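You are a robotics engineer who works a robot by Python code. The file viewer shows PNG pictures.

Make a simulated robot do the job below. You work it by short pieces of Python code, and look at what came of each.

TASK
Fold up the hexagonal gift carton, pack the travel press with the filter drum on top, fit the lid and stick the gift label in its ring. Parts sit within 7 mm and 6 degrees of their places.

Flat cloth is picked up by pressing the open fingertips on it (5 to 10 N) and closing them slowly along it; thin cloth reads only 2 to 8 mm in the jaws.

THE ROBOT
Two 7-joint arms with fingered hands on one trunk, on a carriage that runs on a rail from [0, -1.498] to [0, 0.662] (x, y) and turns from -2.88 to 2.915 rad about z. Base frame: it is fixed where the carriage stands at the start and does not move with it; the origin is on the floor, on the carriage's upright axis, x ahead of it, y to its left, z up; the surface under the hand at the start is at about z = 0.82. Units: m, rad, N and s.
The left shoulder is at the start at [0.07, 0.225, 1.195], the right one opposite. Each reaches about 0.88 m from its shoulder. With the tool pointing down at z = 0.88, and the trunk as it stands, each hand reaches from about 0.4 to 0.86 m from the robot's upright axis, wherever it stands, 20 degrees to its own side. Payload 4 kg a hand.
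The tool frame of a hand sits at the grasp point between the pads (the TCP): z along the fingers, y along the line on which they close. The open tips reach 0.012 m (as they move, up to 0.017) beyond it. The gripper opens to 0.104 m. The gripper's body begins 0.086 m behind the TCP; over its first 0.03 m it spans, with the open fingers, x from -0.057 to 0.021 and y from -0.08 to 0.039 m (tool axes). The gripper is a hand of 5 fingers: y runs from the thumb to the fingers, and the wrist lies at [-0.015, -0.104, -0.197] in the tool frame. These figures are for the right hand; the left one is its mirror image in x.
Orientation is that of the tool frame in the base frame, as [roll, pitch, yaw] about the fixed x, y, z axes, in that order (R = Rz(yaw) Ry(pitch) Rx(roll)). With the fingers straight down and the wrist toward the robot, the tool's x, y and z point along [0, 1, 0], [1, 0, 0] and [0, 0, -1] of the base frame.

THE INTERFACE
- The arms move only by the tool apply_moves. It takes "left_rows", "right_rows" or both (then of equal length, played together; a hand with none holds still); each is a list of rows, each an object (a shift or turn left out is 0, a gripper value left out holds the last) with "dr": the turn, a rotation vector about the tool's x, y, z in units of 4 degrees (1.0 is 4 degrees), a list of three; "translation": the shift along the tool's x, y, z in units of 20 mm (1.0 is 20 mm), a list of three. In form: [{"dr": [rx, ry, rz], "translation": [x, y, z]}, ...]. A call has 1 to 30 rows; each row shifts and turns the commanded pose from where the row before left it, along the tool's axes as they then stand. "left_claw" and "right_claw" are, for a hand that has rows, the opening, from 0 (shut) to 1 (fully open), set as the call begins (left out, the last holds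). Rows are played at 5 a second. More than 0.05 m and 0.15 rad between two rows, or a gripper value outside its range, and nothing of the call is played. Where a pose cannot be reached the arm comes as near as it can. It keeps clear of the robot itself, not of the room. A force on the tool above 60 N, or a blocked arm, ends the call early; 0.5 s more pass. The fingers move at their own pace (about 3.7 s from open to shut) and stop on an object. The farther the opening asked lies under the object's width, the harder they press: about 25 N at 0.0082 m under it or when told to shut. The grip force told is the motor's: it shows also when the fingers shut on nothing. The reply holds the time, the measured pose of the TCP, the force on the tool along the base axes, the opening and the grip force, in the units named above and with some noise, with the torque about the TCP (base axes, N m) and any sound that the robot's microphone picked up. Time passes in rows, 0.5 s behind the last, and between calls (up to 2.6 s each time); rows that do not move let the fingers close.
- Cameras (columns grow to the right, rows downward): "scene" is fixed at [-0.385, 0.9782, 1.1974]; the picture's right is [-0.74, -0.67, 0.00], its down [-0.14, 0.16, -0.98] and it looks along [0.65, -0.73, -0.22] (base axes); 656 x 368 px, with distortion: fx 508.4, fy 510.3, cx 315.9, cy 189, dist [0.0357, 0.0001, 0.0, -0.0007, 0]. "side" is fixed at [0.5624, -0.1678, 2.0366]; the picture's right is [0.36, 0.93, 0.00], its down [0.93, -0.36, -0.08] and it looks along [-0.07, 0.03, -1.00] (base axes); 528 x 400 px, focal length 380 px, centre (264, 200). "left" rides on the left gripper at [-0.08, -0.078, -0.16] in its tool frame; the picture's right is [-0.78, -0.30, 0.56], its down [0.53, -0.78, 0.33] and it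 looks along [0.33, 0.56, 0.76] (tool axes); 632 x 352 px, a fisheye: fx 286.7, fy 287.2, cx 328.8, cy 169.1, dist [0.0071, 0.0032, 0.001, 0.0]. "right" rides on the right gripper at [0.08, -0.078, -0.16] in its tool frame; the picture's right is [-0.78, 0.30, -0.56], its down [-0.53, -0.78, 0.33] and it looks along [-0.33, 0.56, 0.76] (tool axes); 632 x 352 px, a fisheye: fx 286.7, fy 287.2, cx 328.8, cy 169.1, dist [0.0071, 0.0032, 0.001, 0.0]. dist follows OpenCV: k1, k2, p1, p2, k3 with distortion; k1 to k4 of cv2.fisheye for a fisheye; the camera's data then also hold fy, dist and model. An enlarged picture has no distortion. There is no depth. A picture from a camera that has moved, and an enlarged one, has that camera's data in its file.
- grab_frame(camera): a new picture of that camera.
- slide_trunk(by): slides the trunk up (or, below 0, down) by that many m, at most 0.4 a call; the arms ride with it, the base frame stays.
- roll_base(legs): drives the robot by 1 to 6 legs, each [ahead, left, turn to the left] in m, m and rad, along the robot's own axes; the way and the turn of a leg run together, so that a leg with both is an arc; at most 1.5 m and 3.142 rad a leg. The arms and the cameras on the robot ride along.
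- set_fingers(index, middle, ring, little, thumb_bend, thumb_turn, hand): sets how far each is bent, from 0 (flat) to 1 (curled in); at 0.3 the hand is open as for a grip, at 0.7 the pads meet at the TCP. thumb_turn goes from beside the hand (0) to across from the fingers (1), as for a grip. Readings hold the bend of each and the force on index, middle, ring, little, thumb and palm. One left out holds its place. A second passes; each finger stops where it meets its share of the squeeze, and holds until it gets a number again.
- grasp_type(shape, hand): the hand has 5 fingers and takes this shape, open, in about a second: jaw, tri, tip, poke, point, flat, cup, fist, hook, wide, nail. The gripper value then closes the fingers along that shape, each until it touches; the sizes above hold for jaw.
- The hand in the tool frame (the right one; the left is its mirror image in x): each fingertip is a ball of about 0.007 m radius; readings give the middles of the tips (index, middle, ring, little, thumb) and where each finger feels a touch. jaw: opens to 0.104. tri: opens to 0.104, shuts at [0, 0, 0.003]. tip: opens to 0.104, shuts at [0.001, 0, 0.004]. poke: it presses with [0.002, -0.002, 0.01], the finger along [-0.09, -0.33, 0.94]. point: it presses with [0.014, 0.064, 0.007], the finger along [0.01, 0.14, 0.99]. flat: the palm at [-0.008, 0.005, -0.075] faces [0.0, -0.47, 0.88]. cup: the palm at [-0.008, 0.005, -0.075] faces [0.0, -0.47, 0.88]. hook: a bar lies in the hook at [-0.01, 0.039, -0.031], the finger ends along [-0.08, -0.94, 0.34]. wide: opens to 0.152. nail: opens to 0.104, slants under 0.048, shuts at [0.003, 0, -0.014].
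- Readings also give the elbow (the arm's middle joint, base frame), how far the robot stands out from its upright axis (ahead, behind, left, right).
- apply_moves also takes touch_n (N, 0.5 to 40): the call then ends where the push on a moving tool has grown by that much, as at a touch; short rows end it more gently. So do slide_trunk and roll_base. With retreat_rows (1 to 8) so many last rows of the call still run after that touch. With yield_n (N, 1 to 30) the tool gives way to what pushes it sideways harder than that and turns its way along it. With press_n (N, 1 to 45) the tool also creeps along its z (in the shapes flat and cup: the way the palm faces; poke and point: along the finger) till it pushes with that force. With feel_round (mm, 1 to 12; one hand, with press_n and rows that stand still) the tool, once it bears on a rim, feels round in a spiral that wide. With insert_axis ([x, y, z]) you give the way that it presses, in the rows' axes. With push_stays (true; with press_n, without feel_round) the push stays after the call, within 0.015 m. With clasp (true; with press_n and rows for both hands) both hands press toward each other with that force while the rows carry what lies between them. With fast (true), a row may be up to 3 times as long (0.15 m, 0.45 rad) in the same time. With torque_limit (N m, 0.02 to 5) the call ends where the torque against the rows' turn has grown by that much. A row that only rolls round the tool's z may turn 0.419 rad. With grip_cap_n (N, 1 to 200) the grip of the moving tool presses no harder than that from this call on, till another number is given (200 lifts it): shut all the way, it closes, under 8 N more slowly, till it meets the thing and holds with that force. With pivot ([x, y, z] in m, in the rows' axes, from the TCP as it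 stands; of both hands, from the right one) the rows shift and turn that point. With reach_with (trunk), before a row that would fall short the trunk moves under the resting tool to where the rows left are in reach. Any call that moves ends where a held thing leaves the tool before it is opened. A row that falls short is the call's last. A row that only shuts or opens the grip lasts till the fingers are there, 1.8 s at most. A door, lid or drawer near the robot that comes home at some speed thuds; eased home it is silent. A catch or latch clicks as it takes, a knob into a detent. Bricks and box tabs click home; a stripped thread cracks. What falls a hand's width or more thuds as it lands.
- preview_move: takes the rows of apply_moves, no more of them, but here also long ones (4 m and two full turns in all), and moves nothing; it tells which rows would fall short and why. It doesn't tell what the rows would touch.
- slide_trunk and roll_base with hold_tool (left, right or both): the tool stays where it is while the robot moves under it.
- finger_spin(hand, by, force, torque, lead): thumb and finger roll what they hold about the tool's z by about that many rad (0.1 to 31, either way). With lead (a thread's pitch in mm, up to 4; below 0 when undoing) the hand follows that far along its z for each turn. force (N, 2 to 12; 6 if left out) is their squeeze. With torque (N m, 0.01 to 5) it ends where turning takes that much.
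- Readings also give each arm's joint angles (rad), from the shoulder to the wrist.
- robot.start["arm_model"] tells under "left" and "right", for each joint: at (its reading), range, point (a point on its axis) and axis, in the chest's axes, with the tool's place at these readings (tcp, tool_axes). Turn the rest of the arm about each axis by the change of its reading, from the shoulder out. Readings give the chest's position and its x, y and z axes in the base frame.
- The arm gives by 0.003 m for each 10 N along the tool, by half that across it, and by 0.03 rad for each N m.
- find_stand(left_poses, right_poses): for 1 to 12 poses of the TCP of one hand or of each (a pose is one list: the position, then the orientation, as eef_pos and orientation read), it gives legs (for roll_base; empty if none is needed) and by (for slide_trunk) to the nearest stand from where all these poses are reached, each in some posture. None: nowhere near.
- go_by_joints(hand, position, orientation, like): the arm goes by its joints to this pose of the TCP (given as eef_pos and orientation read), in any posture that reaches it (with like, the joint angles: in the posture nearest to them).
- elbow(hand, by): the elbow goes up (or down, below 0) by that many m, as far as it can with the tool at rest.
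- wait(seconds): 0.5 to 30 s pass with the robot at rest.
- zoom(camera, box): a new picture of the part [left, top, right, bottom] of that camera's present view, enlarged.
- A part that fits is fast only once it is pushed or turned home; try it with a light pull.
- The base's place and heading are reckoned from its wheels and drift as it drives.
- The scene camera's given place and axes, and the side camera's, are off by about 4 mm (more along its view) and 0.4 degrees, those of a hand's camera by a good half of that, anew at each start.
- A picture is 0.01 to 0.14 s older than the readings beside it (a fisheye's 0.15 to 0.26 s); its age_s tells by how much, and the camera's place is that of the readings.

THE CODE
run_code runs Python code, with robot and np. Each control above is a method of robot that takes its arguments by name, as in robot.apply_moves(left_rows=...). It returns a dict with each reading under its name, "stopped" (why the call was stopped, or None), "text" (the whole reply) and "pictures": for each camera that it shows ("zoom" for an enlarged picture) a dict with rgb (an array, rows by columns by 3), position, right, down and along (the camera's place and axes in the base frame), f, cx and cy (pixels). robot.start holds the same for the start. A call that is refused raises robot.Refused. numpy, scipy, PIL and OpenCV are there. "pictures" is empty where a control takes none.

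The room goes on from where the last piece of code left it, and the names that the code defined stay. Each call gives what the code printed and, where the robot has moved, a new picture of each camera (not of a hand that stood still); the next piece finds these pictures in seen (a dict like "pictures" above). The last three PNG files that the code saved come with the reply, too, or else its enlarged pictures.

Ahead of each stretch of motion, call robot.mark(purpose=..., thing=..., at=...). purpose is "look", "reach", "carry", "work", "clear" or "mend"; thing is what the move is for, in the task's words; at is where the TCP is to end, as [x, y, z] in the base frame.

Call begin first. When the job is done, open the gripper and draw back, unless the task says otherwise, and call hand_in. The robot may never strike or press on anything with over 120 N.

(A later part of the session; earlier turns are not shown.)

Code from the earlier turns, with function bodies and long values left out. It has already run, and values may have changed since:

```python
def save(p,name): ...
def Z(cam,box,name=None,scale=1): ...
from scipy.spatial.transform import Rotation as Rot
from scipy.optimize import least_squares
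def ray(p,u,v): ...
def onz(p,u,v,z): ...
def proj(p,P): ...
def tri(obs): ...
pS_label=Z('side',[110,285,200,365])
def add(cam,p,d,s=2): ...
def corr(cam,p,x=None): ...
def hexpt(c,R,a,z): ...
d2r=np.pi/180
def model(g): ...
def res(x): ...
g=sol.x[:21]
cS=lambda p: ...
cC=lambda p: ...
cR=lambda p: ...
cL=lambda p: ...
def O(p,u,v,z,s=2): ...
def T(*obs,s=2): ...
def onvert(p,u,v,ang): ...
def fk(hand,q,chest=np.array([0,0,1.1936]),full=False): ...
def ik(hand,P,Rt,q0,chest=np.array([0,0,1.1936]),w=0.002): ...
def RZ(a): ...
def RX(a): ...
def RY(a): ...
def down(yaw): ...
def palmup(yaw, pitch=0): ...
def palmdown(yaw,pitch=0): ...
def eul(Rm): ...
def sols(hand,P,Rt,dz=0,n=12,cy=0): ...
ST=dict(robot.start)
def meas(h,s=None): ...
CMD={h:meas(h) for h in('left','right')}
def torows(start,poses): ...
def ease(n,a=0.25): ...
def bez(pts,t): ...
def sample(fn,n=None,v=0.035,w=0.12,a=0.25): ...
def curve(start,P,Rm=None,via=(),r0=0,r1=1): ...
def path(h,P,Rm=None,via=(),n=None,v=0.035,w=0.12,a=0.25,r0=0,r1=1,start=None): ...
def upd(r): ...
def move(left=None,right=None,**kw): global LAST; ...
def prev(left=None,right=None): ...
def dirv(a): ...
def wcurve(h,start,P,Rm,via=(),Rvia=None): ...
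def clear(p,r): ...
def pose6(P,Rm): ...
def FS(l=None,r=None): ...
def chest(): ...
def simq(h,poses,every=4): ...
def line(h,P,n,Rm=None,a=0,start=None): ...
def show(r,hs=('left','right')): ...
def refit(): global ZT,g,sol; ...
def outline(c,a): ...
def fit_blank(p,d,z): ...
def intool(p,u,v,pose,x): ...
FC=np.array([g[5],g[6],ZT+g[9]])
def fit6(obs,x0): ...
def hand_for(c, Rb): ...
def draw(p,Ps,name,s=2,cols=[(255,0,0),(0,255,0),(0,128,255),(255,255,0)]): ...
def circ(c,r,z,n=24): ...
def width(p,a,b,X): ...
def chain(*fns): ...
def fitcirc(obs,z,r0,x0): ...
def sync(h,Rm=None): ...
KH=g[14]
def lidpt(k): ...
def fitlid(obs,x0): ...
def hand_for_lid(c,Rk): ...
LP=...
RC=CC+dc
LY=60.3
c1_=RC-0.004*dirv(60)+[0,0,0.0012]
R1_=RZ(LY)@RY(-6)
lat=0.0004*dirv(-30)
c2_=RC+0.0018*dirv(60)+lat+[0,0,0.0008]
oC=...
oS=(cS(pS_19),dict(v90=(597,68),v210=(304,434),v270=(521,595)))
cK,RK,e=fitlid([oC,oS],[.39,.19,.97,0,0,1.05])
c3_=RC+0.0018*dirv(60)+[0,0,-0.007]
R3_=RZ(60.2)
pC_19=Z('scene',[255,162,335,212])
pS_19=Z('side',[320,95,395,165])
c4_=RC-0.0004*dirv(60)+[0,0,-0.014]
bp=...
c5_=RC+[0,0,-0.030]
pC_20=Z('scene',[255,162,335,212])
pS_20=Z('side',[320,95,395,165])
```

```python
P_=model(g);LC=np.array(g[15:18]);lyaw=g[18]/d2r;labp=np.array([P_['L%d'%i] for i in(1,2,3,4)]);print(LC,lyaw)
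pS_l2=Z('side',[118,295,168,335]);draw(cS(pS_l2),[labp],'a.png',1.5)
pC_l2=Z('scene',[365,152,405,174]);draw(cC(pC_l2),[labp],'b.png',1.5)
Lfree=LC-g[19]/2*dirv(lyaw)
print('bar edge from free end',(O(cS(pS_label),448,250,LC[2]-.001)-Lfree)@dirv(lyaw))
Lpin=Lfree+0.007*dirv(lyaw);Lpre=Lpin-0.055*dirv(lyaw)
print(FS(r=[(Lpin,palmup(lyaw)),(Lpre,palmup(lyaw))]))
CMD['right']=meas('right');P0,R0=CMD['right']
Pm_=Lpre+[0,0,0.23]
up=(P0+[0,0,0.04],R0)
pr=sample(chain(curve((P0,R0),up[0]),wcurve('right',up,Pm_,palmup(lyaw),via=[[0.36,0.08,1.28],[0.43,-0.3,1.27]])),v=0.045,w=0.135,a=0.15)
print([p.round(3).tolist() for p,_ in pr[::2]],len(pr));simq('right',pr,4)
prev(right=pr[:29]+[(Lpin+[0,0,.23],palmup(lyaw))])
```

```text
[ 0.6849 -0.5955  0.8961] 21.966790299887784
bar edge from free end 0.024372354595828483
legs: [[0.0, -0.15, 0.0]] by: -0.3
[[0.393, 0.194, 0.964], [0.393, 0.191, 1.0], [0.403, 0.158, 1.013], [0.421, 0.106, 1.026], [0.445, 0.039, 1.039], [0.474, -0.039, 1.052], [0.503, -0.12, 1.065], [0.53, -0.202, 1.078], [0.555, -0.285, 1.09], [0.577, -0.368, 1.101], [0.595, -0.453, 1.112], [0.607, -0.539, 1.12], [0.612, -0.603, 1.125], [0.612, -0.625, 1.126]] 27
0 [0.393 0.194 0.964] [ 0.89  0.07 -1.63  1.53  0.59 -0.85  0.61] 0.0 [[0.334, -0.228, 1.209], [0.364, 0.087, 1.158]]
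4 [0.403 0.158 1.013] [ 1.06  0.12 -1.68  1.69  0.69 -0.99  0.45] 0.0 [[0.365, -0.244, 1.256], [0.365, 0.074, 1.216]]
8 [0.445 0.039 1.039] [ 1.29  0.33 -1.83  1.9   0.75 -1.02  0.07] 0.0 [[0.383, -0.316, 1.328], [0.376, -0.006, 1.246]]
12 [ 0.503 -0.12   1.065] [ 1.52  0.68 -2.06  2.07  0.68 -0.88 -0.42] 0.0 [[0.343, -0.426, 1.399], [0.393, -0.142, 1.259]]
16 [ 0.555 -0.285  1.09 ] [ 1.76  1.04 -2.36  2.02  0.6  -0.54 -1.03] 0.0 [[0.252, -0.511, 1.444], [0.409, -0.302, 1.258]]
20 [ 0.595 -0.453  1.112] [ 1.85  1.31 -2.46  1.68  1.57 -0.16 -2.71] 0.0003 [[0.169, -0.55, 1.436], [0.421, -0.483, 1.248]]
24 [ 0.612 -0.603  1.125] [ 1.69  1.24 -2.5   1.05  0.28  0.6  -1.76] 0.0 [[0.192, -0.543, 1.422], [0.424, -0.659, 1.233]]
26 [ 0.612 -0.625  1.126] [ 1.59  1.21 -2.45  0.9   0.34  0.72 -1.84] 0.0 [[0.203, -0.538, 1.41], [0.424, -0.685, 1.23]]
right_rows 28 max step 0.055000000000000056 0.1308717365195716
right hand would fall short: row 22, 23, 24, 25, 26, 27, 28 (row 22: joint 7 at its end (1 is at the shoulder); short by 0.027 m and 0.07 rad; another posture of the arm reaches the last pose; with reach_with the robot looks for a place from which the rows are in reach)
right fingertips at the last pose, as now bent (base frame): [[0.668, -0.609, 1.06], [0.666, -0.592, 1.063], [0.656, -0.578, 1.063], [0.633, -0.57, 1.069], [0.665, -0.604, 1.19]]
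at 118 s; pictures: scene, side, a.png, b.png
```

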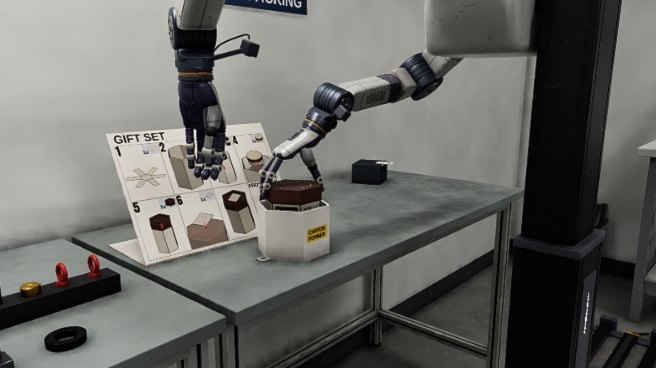

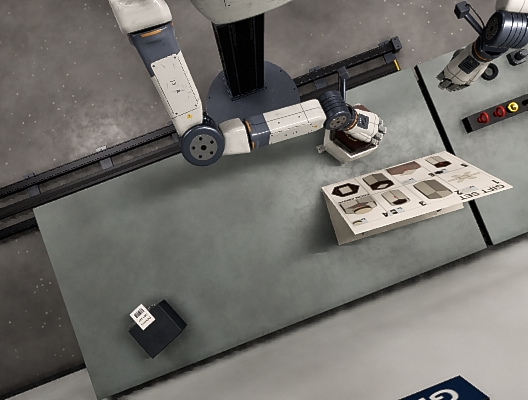

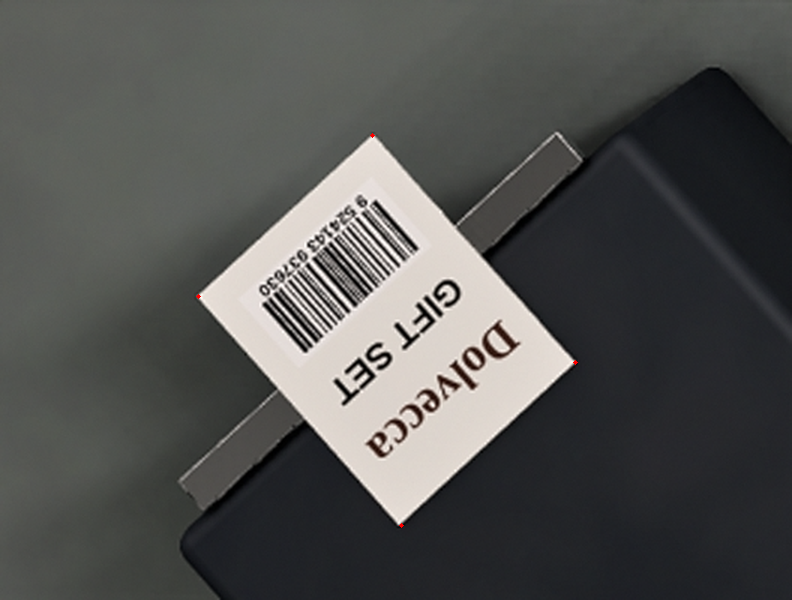

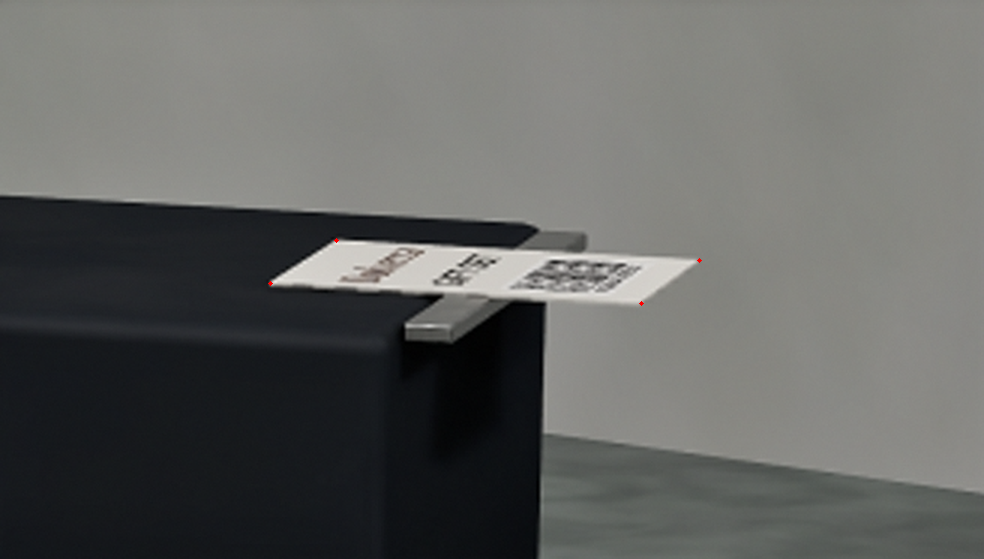

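```python
ZL=0.9727
LT=np.array([0.3945,0.1915,ZL])
def place_pose(az,ph,clear_=0):
    far=LT+g[19]/2*dirv(az)+[0,0,clear_];Rm=palmup(az,ph)
    return far-Rm[:,2]*(g[19]-0.007),Rm
for name,(P,Rm),dzs in [('pin',(Lpin,palmup(lyaw)),(0,-0.05)),('pin10',(Lpin,palmup(10)),(0.03,)),('place60',place_pose(60,30),(0,0.1,0.2)),('place0',place_pose(0,30),(0,0.2))]:
    for dz in dzs:
        print(name,dz,np.round(P,3))
        for m,q,e in sols('right',P,Rm,dz,n=14)[:5]: print('   ',round(m,2),q.round(2),e.round(2))
print(FS(r=[place_pose(60,30)]),'|',FS(r=[place_pose(0,30)]),'|',FS(r=[(Lpin,palmup(lyaw))]),'|',FS(r=[(Lpin,palmup(10))]),'|',FS(r=[(Lpin,palmup(0))]))
```

```text
pin 0 [ 0.663 -0.604  0.896]
    0.73 [ 1.19  1.14 -1.69  0.76 -0.25  0.72 -1.51] [ 0.22 -0.53  1.13]
    0.73 [ 0.96  1.13 -1.23  0.76 -0.61  0.76 -1.37] [ 0.21 -0.52  1.11]
    0.73 [ 0.63  0.97 -0.33  0.76 -1.33  0.96 -1.19] [ 0.2  -0.5   1.04]
    0.73 [ 1.17  1.14 -1.67  0.76 -0.27  0.72 -1.5 ] [ 0.22 -0.53  1.13]
    0.73 [ 0.64  0.98 -0.38  0.76  1.85 -0.95  1.95] [ 0.2  -0.5   1.05]
pin -0.05 [ 0.663 -0.604  0.896]
    0.85 [ 0.94  1.2  -1.06  0.88 -0.83  0.8  -1.18] [ 0.19 -0.54  1.07]
    0.85 [ 0.96  1.2  -1.1   0.88 -0.8   0.79 -1.19] [ 0.19 -0.54  1.07]
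    0.85 [ 0.61  0.99 -0.2   0.88 -1.48  1.05 -1.05] [ 0.2  -0.51  1.  ]
    0.85 [ 0.6   0.95 -0.1   0.88 -1.57  1.09 -1.04] [ 0.2  -0.5   0.99]
    0.83 [ 0.6   0.87  0.08  0.88 -1.74  1.17 -1.05] [ 0.21 -0.49  0.97]
pin10 0.03 [ 0.663 -0.604  0.896]
    0.92 [ 0.78  1.15 -1.08  0.95 -0.82  0.46 -1.07] [ 0.18 -0.53  1.12]
    0.92 [ 0.63  1.11 -0.79  0.95 -1.07  0.53 -0.96] [ 0.18 -0.52  1.1 ]
    0.92 [ 0.49  1.01 -0.44  0.95 -1.35  0.64 -0.89] [ 0.17 -0.51  1.07]
    0.92 [ 0.43  0.87 -0.1   0.95 -1.66  0.79 -0.87] [ 0.18 -0.48  1.03]
    0.92 [ 0.43  0.84 -0.03  0.95 -1.72  0.83 -0.88] [ 0.18 -0.48  1.03]
place60 0 [0.386 0.178 0.999]
    0.45 [ 1.64  0.05 -1.64  1.99 -1.86  1.24  0.96] [ 0.41 -0.22  1.22]
    0.45 [ 1.68  0.05 -1.67  1.99  1.3  -1.2  -2.17] [ 0.41 -0.22  1.23]
    0.42 [ 1.29  0.03 -1.37  1.99 -2.06  1.59  0.82] [ 0.4  -0.21  1.1 ]
    0.31 [ 1.17 -0.   -1.28  1.99  1.   -1.7  -2.39] [ 0.39 -0.21  1.07]
    0.17 [ 1.01 -0.06 -1.17  1.99 -2.26  1.84  0.65] [ 0.36 -0.19  1.02]
place60 0.1 [0.386 0.178 0.999]
    0.45 [ 1.42  0.05 -1.78  1.94 -2.12  1.19  0.97] [ 0.41 -0.22  1.24]
    0.4 [ 0.9   0.04 -1.35  1.94 -2.42  1.61  0.61] [ 0.34 -0.22  1.08]
    0.26 [ 0.7  -0.02 -1.2   1.94 -2.57  1.74  0.44] [ 0.29 -0.2   1.04]
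    0.01 [ 0.22 -0.31 -0.85  1.94  0.03 -1.92  2.99] [ 0.15 -0.11  0.99]
    0.0 [ 0.13 -0.4  -0.79  1.94 -0.1  -1.92  2.86] [ 0.12 -0.08  0.99]
place60 0.2 [0.386 0.178 0.999]
    0.34 [ 1.43 -0.06 -2.1   1.8   0.89 -0.89 -2.01] [ 0.4  -0.19  1.34]
    0.31 [ 0.66  0.07 -1.37  1.8   0.51 -1.45 -2.69] [ 0.28 -0.23  1.13]
    0.21 [ 0.63  0.07 -1.34  1.8  -2.66  1.47  0.42] [ 0.27 -0.23  1.12]
    0.01 [-0.08 -0.39 -0.69  1.8  -0.2  -1.6   2.69] [ 0.06 -0.08  1.08]
    0.01 [ 0.13 -0.18 -0.88  1.8   0.05 -1.63  3.  ] [ 0.13 -0.15  1.07]
place0 0 [0.378 0.192 0.999]
    0.0 [ 1.25 -0.37 -1.41  1.68  0.88 -2.01 -1.31] [ 0.36 -0.08  1.1 ]
    0.0 [ 1.25 -0.37 -1.41  1.68 -2.26  2.01  1.83] [ 0.36 -0.08  1.1 ]
    0.0 [ 1.25 -0.37 -1.41  1.68  0.88 -2.01 -1.31] [ 0.36 -0.08  1.1 ]
    0.0 [ 1.25 -0.37 -1.41  1.68  0.88 -2.01 -1.31] [ 0.36 -0.08  1.1 ]
    0.0 [ 1.25 -0.37 -1.41  1.68  0.88 -2.01 -1.31] [ 0.36 -0.08  1.1 ]
place0 0.2 [0.378 0.192 0.999]
    0.1 [ 0.98 -0.3  -1.77  1.48  0.63 -1.64 -1.29] [ 0.33 -0.1   1.21]
    0.01 [ 0.23 -0.39 -1.15  1.48 -0.32 -1.76 -2.04] [ 0.15 -0.08  1.1 ]
    0.0 [ 0.2  -0.4  -1.13  1.48  2.78  1.75  1.07] [ 0.14 -0.08  1.1 ]
    0.0 [ 0.2  -0.4  -1.12  1.48  2.78  1.75  1.07] [ 0.14 -0.08  1.1 ]
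    0.0 [ 0.2  -0.4  -1.12  1.48  2.78  1.75  1.07] [ 0.14 -0.08  1.1 ]
legs: [] by: 0.0 | legs: [[0.0, 0.075, 0.0]] by: 0.0 | legs: [[0.0, -0.15, 0.0]] by: -0.3 | legs: [[0.0, -0.075, 0.0]] by: -0.3 | legs: [[0.0, -0.075, 0.0]] by: -0.3
at 118 s; pictures: scene, side
```

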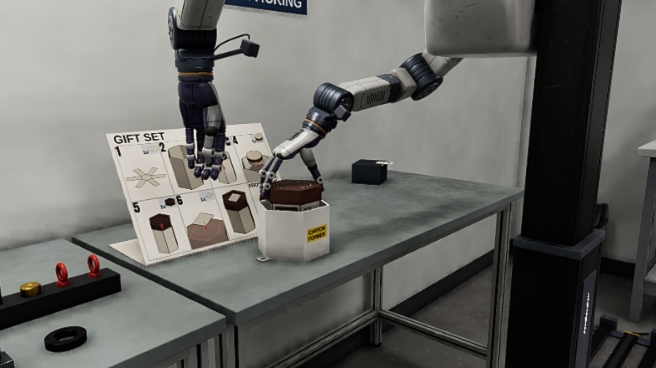

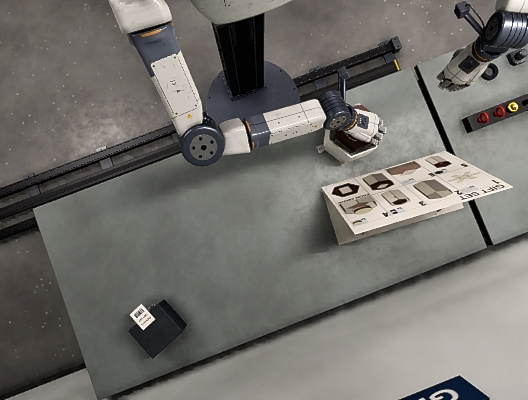

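```python
P0,R0=CMD['right']
robot.mark(purpose='clear',thing='lid',at=(P0+[0,0,0.06]).tolist())
r=move(right=[(P0,R0)]*3+path('right',P0+[0,0,0.06],n=6),right_claw=0.88)
q0=np.array(ST['right_joint angles'])
qg,e=ik('right',Lpre+[0,0,.23],palmup(lyaw),np.array([0.9,1.2,-1.25,0.9,-0.6,0.8,-1.35]),chest());print(qg,e)
for t in np.linspace(0,1,11):
    p,r_=fk('right',q0+(qg-q0)*t,chest());X=p+np.array([[0,.085,0],[0,-.085,0],[-.05,.08,-.02],[0,0,.01]])@r_.T;print(p.round(3),X[:,2].min().round(3))
pC_21=Z('scene',[255,162,335,212]);draw(cC(pC_21),[c5_+LP@R3_.T],'b.png')
```

```text
t 121.2 stopped: None
right joints allow a turn about the tool's z of: [1.222, -1.745] | trunk travel left (down, up): [-0.919, 0.021] | chest position: [-0.0004, 0.0003, 1.4237]
right pos [0.3929 0.1941 1.0179] err [ 0.1  0.5 -0.8] rot err deg [ 0.18 -0.03  0.16]
    orientation: [3.123, -0.058, 2.645] | contact_force: [-1.1, -0.2, -0.1] | torque: [0.01, 0.0, -0.02] | opening: 0.1336 | finger_force: 0.0 | shape: wide | bend: [0.21, 0.22, 0.2, 0.12, 0.0, 1.0] | finger forces: [0.0, 0.1, 0.0, 0.1, 0.0, 0.0] | fingertips: [[0.0061, 0.0728, -0.0068], [-0.0108, 0.0738, -0.0046], [-0.0273, 0.0753, -0.0089], [-0.043, 0.0703, -0.0302], [0.0002, -0.0739, -0.0066]] | joint angles: [0.955, 0.086, -1.58, 1.651, 0.637, -0.963, 0.621] | elbow: [0.3466, -0.2347, 1.2274]
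[ 0.8324  1.2732 -1.1912  0.9002 -0.4947  0.7403 -1.4442] 7.646514011195242e-06
[0.392 0.193 1.018] 1.008
[0.484 0.144 1.002] 0.992
[0.566 0.076 0.994] 0.98
[ 0.635 -0.008  0.994] 0.984
[ 0.686 -0.1    1.002] 0.996
[ 0.719 -0.197  1.017] 0.998
[ 0.732 -0.293  1.036] 0.999
[ 0.726 -0.385  1.058] 1.002
[ 0.704 -0.471  1.081] 1.009
[ 0.666 -0.551  1.103] 1.021
[ 0.612 -0.625  1.126] 1.041
at 121 s; pictures: scene, right, side, b.png
```

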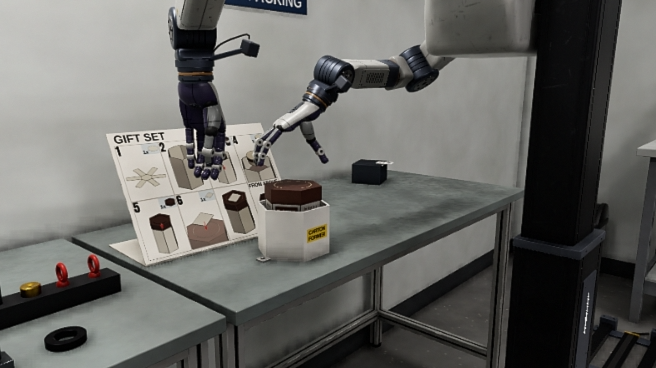

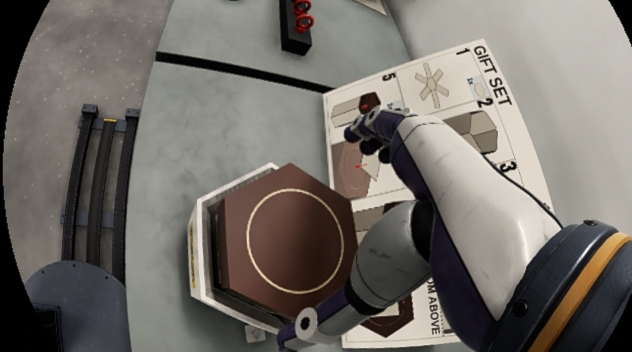

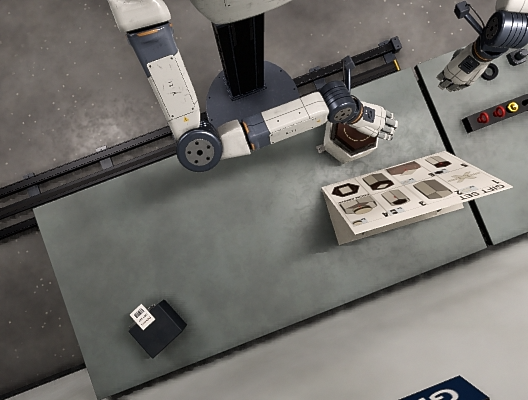

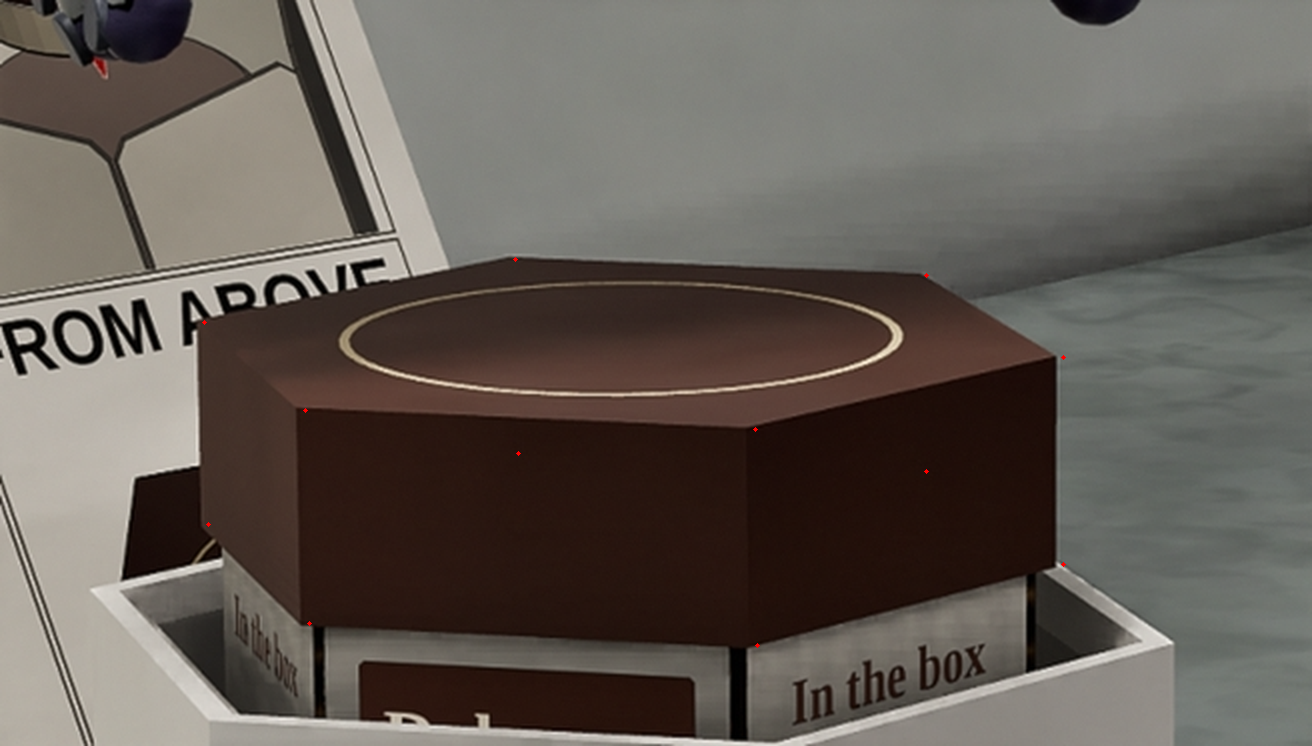

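```python
fn=wcurve('right',CMD['right'],Lpre+[0,0,.23],palmup(lyaw),via=[[0.40,-0.25,1.27]])
pr=sample(lambda t:fn(0.45*t),v=0.04,w=0.12,a=0.25)
q=q0
for p,r_ in pr: q,e=ik('right',p,r_,q,chest())
print(pr[-1][0],q)
for t in np.linspace(0,1,6): print(fk('right',q+(qg-q)*t,chest())[0].round(3))
t=robot.preview_move(right_rows=torows(CMD['right'],pr))['text'];print(t)
if 'every row' in t:
    robot.mark(purpose='reach',thing='gift label',at=Lpin.tolist())
    r=move(right=pr,right_claw=0.68)
    try:
        r=upd(robot.go_by_joints(hand='right',position=(Lpre+[0,0,.23]).tolist(),orientation=eul(palmup(lyaw)).tolist(),like=[1.0,1.27,-1.5,0.9,-0.3,0.72,-1.5]))
        CMD['right']=(Lpre+[0,0,.23],palmup(lyaw));show(r,['right'])
        prev(right=[(Lpin+[0,0,.23],palmup(lyaw)),(Lpin+[0,0,.23]+0.01*dirv(lyaw),palmup(lyaw))])
    except robot.Refused as ex: print('refused',ex)
    pS_21=Z('side',[320,95,395,165],'c.png',2)
```

```text
[ 0.4967 -0.212   1.0478] [ 1.4681  0.9673 -2.0556  2.0746  0.7407 -0.7218 -0.6255]
[ 0.497 -0.212  1.048]
[ 0.611 -0.254  1.081]
[ 0.679 -0.33   1.119]
[ 0.699 -0.424  1.142]
[ 0.676 -0.523  1.143]
[ 0.612 -0.625  1.126]
every row is in reach
right fingertips at the last pose, as now bent (base frame): [[0.476, -0.151, 1.011], [0.49, -0.143, 1.018], [0.499, -0.134, 1.028], [0.497, -0.125, 1.053], [0.506, -0.273, 1.09]]
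t 124.5 stopped: None
right joints allow a turn about the tool's z of: [4.538, -3.142] | trunk travel left (down, up): [-0.919, 0.021] | chest position: [-0.0005, -0.0, 1.4238]
right pos [ 0.4996 -0.2127  1.0464] err [ 2.9 -0.7 -1.4] rot err deg [0.06 0.04 0.48]
    orientation: [-2.505, 0.537, -2.577] | contact_force: [-0.3, 0.6, 0.1] | torque: [-0.01, -0.02, 0.0] | opening: 0.1043 | finger_force: 0.0 | shape: wide | bend: [0.31, 0.3, 0.31, 0.31, 0.33, 0.97] | finger forces: [0.0, 0.0, 0.0, 0.2, 0.0, 0.1] | fingertips: [[0.0057, 0.058, 0.0026], [-0.0106, 0.0591, 0.0038], [-0.0275, 0.0593, -0.0002], [-0.0439, 0.0559, -0.0194], [0.0004, -0.0595, 0.0021]] | joint angles: [1.487, 0.955, -2.086, 2.065, 0.74, -0.7, -0.618] | elbow: [0.277, -0.4927, 1.3963]
t 127.1 stopped: None
trunk travel left (down, up): [-0.919, 0.021] | chest position: [-0.0004, 0.0002, 1.4236]
right pos [ 0.6129 -0.6248  1.1256] err [ 0.5 -0.1 -0.5] rot err deg [0.09 0.23 0.2 ]
    orientation: [-1.574, 0.003, -1.184] | contact_force: [-0.3, -0.5, -0.1] | torque: [-0.01, -0.01, 0.0] | opening: 0.1044 | finger_force: 0.1 | shape: wide | bend: [0.31, 0.3, 0.31, 0.31, 0.33, 0.97] | finger forces: [0.0, 0.1, 0.0, 0.0, 0.0, 0.0] | fingertips: [[0.0057, 0.058, 0.0026], [-0.0106, 0.0591, 0.0038], [-0.0275, 0.0593, -0.0002], [-0.0439, 0.0559, -0.0194], [0.0004, -0.0595, 0.0021]] | joint angles: [1.042, 1.285, -1.524, 0.895, -0.3, 0.723, -1.534] | elbow: [0.1696, -0.5457, 1.3673]
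right_rows 2 max step 0.05500000000000005 0.0
every row is in reach
right fingertips at the last pose, as now bent (base frame): [[0.678, -0.605, 1.068], [0.672, -0.589, 1.067], [0.663, -0.575, 1.067], [0.639, -0.568, 1.069], [0.675, -0.6, 1.185]]
at 127 s; pictures: scene, right, side, c.png
```

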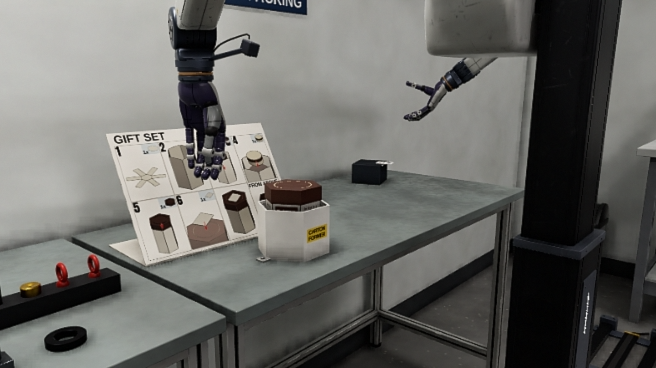

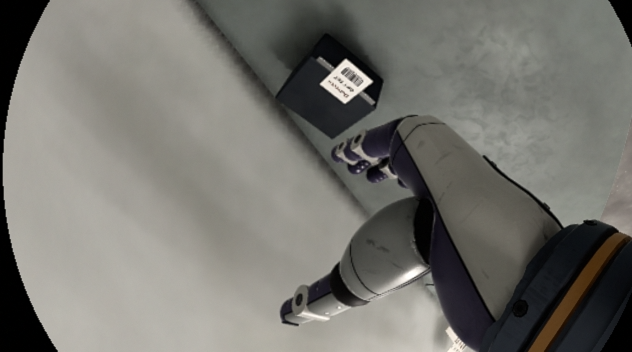

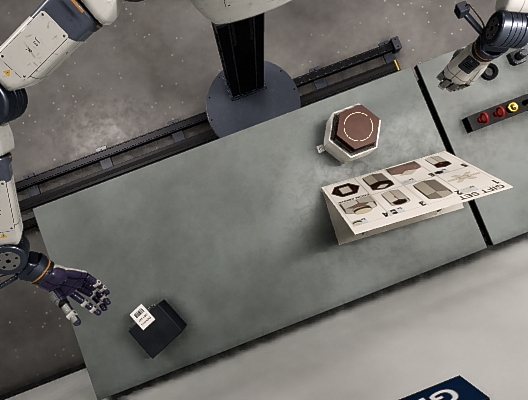

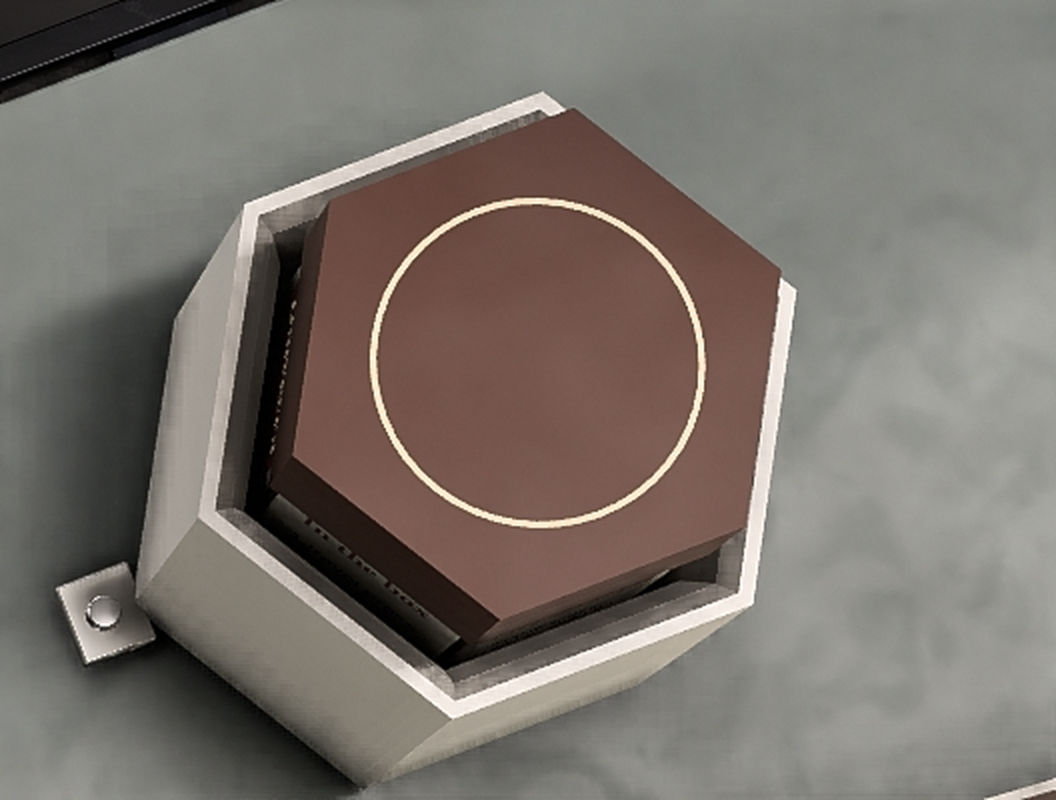

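```python
cLid,RLid,e=fitlid([(cS(pS_21),dict(v90=(575,108),v150=(330,201),v210=(293,456),v270=(500,620),v330=(743,528),v30=(781,271))),(cC(pC_21),dict(v30=(298,408),v90=(747,428),v150=(1057,356),v210=(923,274),v270=(512,257),v330=(198,320),b30=(302,624),b90=(749,647),b150=(1056,567)))],[.39,.19,.94,0,0,1.05])
LT=cLid+RLid@[0,0,KH];print('lid top',LT,LT-FC,Rot.from_matrix(RLid).as_euler('xyz',degrees=True),e)
r=upd(robot.grasp_type(shape='tip',hand='right'))
r=upd(robot.slide_trunk(by=-0.218,hold_tool='left'))
CMD['right']=(CMD['right'][0]+[0,0,-0.218],CMD['right'][1]);show(r)
pR_22=Z('right',[200,120,360,280]);draw(cR(pR_22),[labp],'a.png')
pC_22=Z('scene',[360,135,440,190]);draw(cC(pC_22),[labp],'b.png')
```

```text
lid top [0.3945 0.1912 0.9728] [ 0.0005 -0.0008  0.0424] [-0.1192 -0.0218 59.8848] 0.45317280362239254
t 131.6 stopped: None
trunk travel left (down, up): [-0.701, 0.239] | chest position: [0.0007, -0.0003, 1.2081]
left pos [0.3399 0.4694 1.0625] err [-0.1 -0.6  2.5] rot err deg [ 0.8   0.33 -0.12]
    orientation: [-2.54, 0.001, 0.523] | contact_force: [-0.4, -1.2, 0.0] | torque: [0.01, 0.01, 0.0] | opening: 0.0155 | finger_force: 0.2 | shape: fingers | bend: [0.39, 0.39, 0.39, 0.38, 1.0, 0.84] | finger forces: [0.0, 0.0, 0.1, 0.0, 0.0, 0.1] | fingertips: [[-0.0067, 0.047, 0.0042], [0.0112, 0.0482, 0.0023], [0.0267, 0.048, -0.0006], [0.0425, 0.0491, -0.0146], [-0.0037, 0.023, -0.012]] | joint angles: [1.145, 1.625, -0.915, 2.028, 1.723, -1.731, -0.62] | elbow: [0.0695, 0.5654, 1.2189]
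right pos [ 0.612  -0.6254  0.909 ] err [-0.4 -0.7  0.9] rot err deg [0.19 0.15 0.25]
    orientation: [-1.572, 0.004, -1.183] | contact_force: [-0.5, 0.2, -0.5] | torque: [0.02, 0.0, 0.02] | opening: 0.0952 | finger_force: 0.1 | shape: tip | bend: [0.33, 0.93, 0.95, 0.96, 0.33, 0.97] | finger forces: [0.0, 0.0, 0.0, 0.0, 0.0, 0.0] | fingertips: [[0.0002, 0.054, 0.0038], [-0.0093, -0.0039, -0.047], [-0.0255, -0.0073, -0.0546], [-0.0359, -0.0094, -0.0612], [0.0004, -0.0595, 0.0021]] | joint angles: [0.993, 1.283, -1.452, 0.895, -0.337, 0.724, -1.518] | elbow: [0.166, -0.5445, 1.1441]
at 132 s; pictures: scene, right, side, a.png, b.png
```

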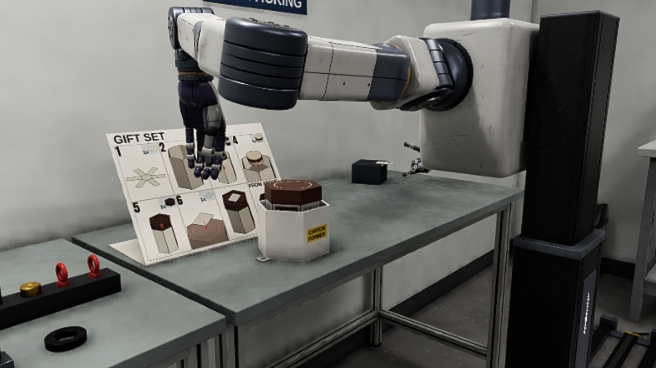

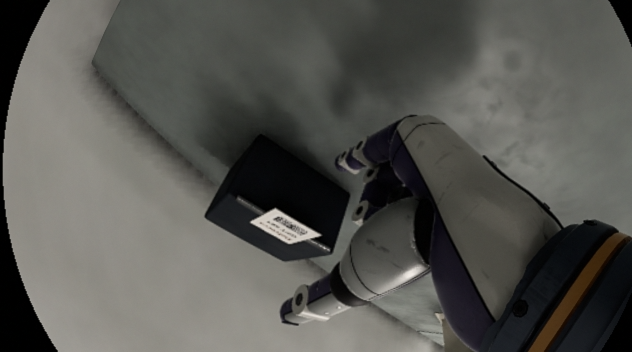

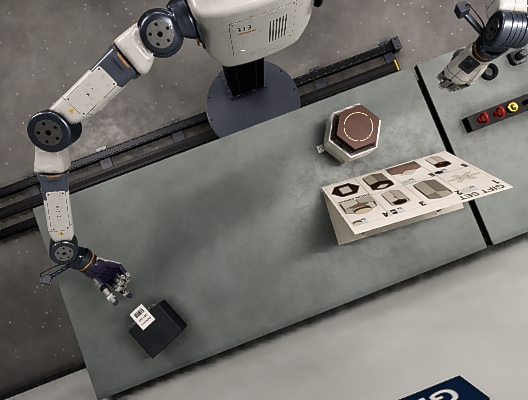

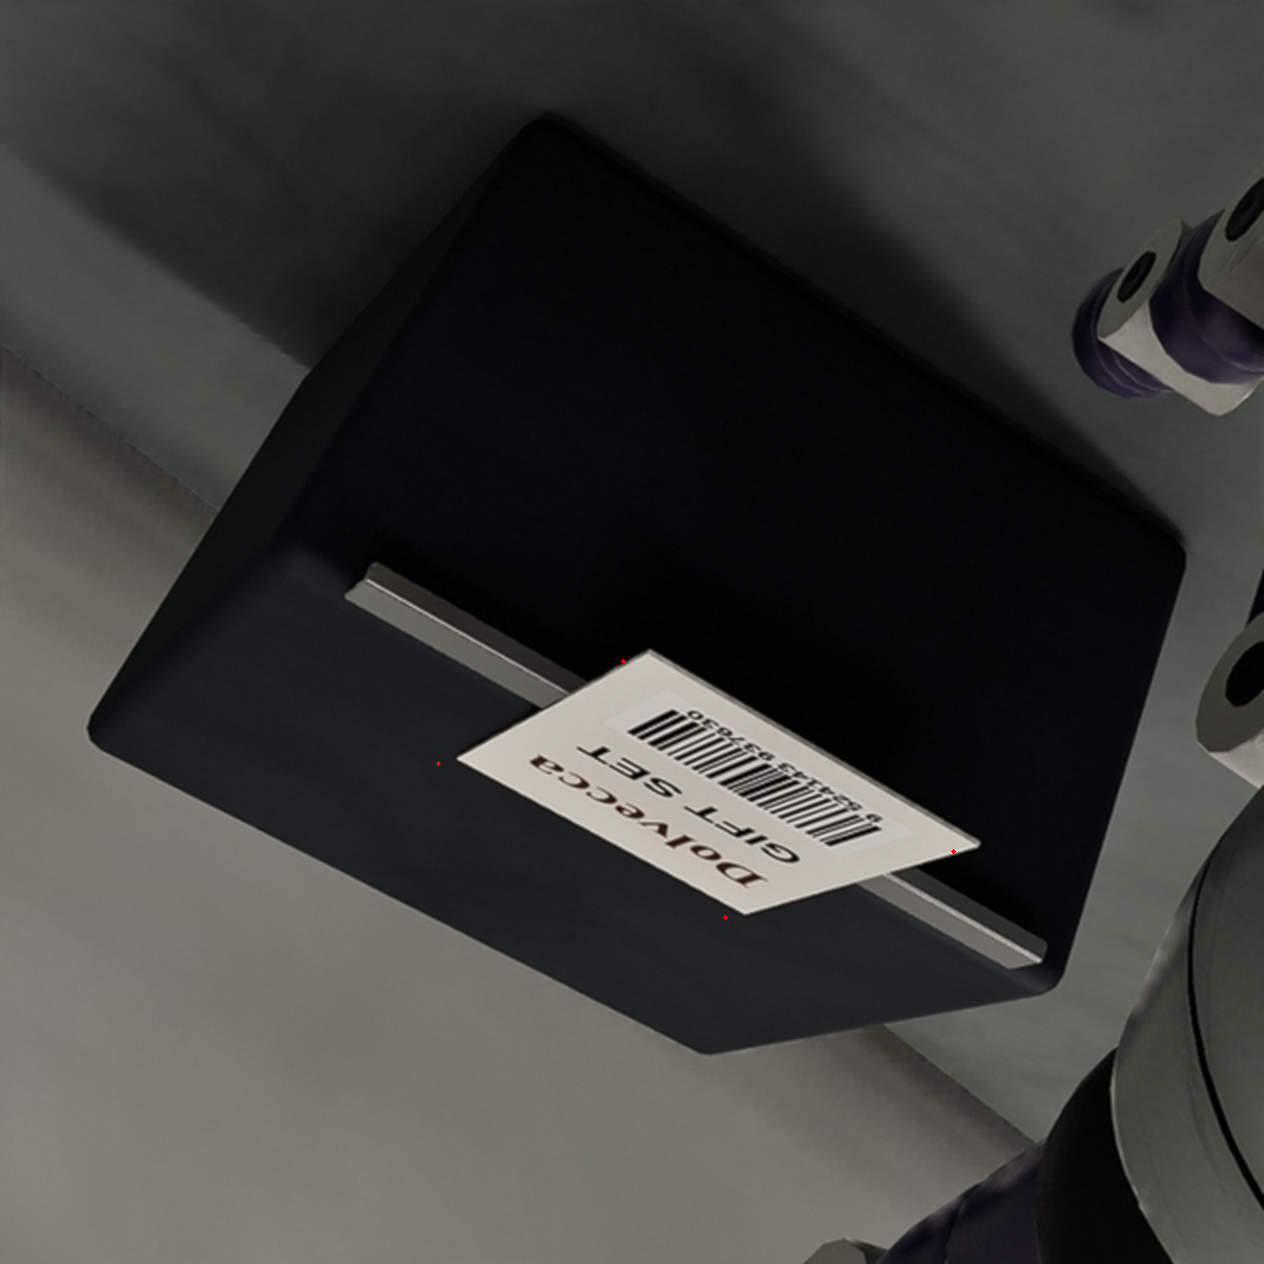

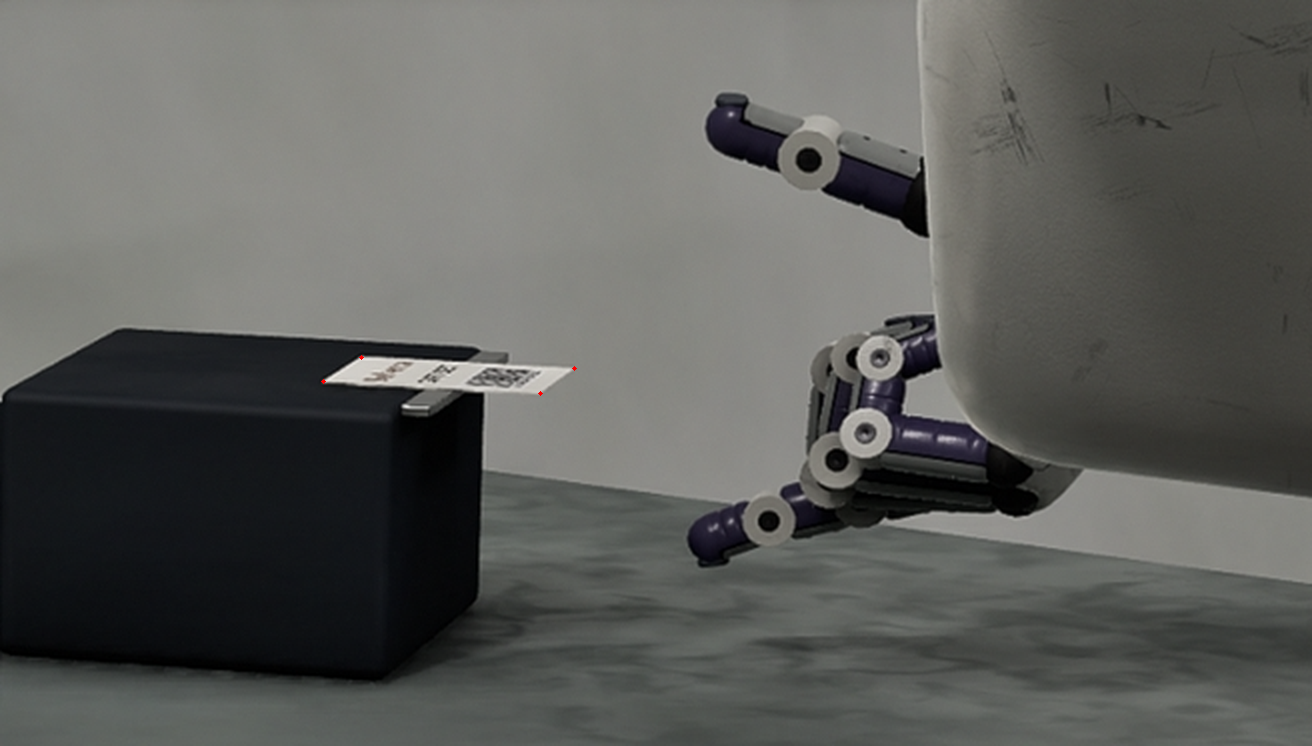

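```python
LL,LW=g[19],g[20]
LPT=dict(L1=np.array([-LL/2,LW/2,0]),L2=np.array([-LL/2,-LW/2,0]),L3=np.array([LL/2,-LW/2,0]),L4=np.array([LL/2,LW/2,0]))
def fitlab(obs,x0):
    def f(x):
        Rm=Rot.from_rotvec(x[3:]).as_matrix();r=[]
        for p,d in obs:
            for k,uv in d.items():
                o,dd=ray(p,uv[0]/2,uv[1]/2);r+=list(np.cross(x[:3]+Rm@LPT[k]-o,dd))
        return np.array(r)*1000
    s=least_squares(f,x0);return s.x[:3],Rot.from_rotvec(s.x[3:]).as_matrix(),np.abs(s.fun).max()
d=dict(L2=(649,653),L1=(979,846),L4=(745,913),L3=(457,758))
c,Rl,e=fitlab([(cR(pR_22),d)],np.r_[LC,0,0,.38]);print(RZ(-lyaw)@(c-LC),Rot.from_matrix(Rl).as_euler('xyz',degrees=True),e)
print(RZ(-lyaw)@(np.mean([O(cR(pR_22),*uv,LC[2]) for uv in d.values()],0)-LC))
Pm,Rm=meas('right');tips=Pm+np.array(ST['right_fingertips'])[[0,4]]@Rm.T;print(proj(cC(pC_22),tips)*2,'seen (712,538),(731,128)')
sync('right',meas('right')[1])
Pg=Lpin+RZ(lyaw)@[-0.002,0.001,-0.0005]
r=move(right=path('right',Pg,palmup(lyaw),via=[Pg-0.03*dirv(lyaw)],n=13),right_claw=0.18)
pR_23=Z('right',[240,130,400,290]);draw(cR(pR_23),[labp],'a.png',1.5)
pC_23=Z('scene',[368,148,418,180]);draw(cC(pC_23),[labp],'b.png')
pS_23=Z('side',[108,285,168,335]);draw(cS(pS_23),[labp],'c.png',1.5)
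```

```text
[-0.0033  0.0013 -0.0009] [ 0.1104 -0.1077 21.9006] 0.03521856028715353
[-0.0055  0.0005  0.    ]
[[715.0599 537.3203]
 [735.8205 124.8643]] seen (712,538),(731,128)
t 138.3 stopped: None
right joints allow a turn about the tool's z of: [0.175, -1.396] | trunk travel left (down, up): [-0.701, 0.239] | chest position: [0.0006, -0.0002, 1.2083]
right pos [ 0.6609 -0.6042  0.8939] err [-0.3 -0.2 -1.7] rot err deg [-0.12 -0.16 -0.15]
    orientation: [-1.569, -0.003, -1.19] | contact_force: [-0.6, 0.6, -0.1] | torque: [-0.01, 0.01, 0.01] | opening: 0.0169 | finger_force: 0.0 | shape: tip | bend: [0.62, 0.93, 0.95, 0.96, 0.63, 1.0] | finger forces: [0.0, 0.1, 0.0, 0.1, 0.0, 0.0] | fingertips: [[0.0003, 0.0165, 0.0039], [-0.0098, -0.0042, -0.0478], [-0.0255, -0.0073, -0.0546], [-0.0359, -0.0094, -0.0612], [0.0003, -0.0168, 0.0029]] | joint angles: [1.033, 1.126, -1.454, 0.742, -0.387, 0.721, -1.487] | elbow: [0.2111, -0.524, 1.1236]
at 138 s; pictures: scene, right, side, a.png, b.png, c.png
```

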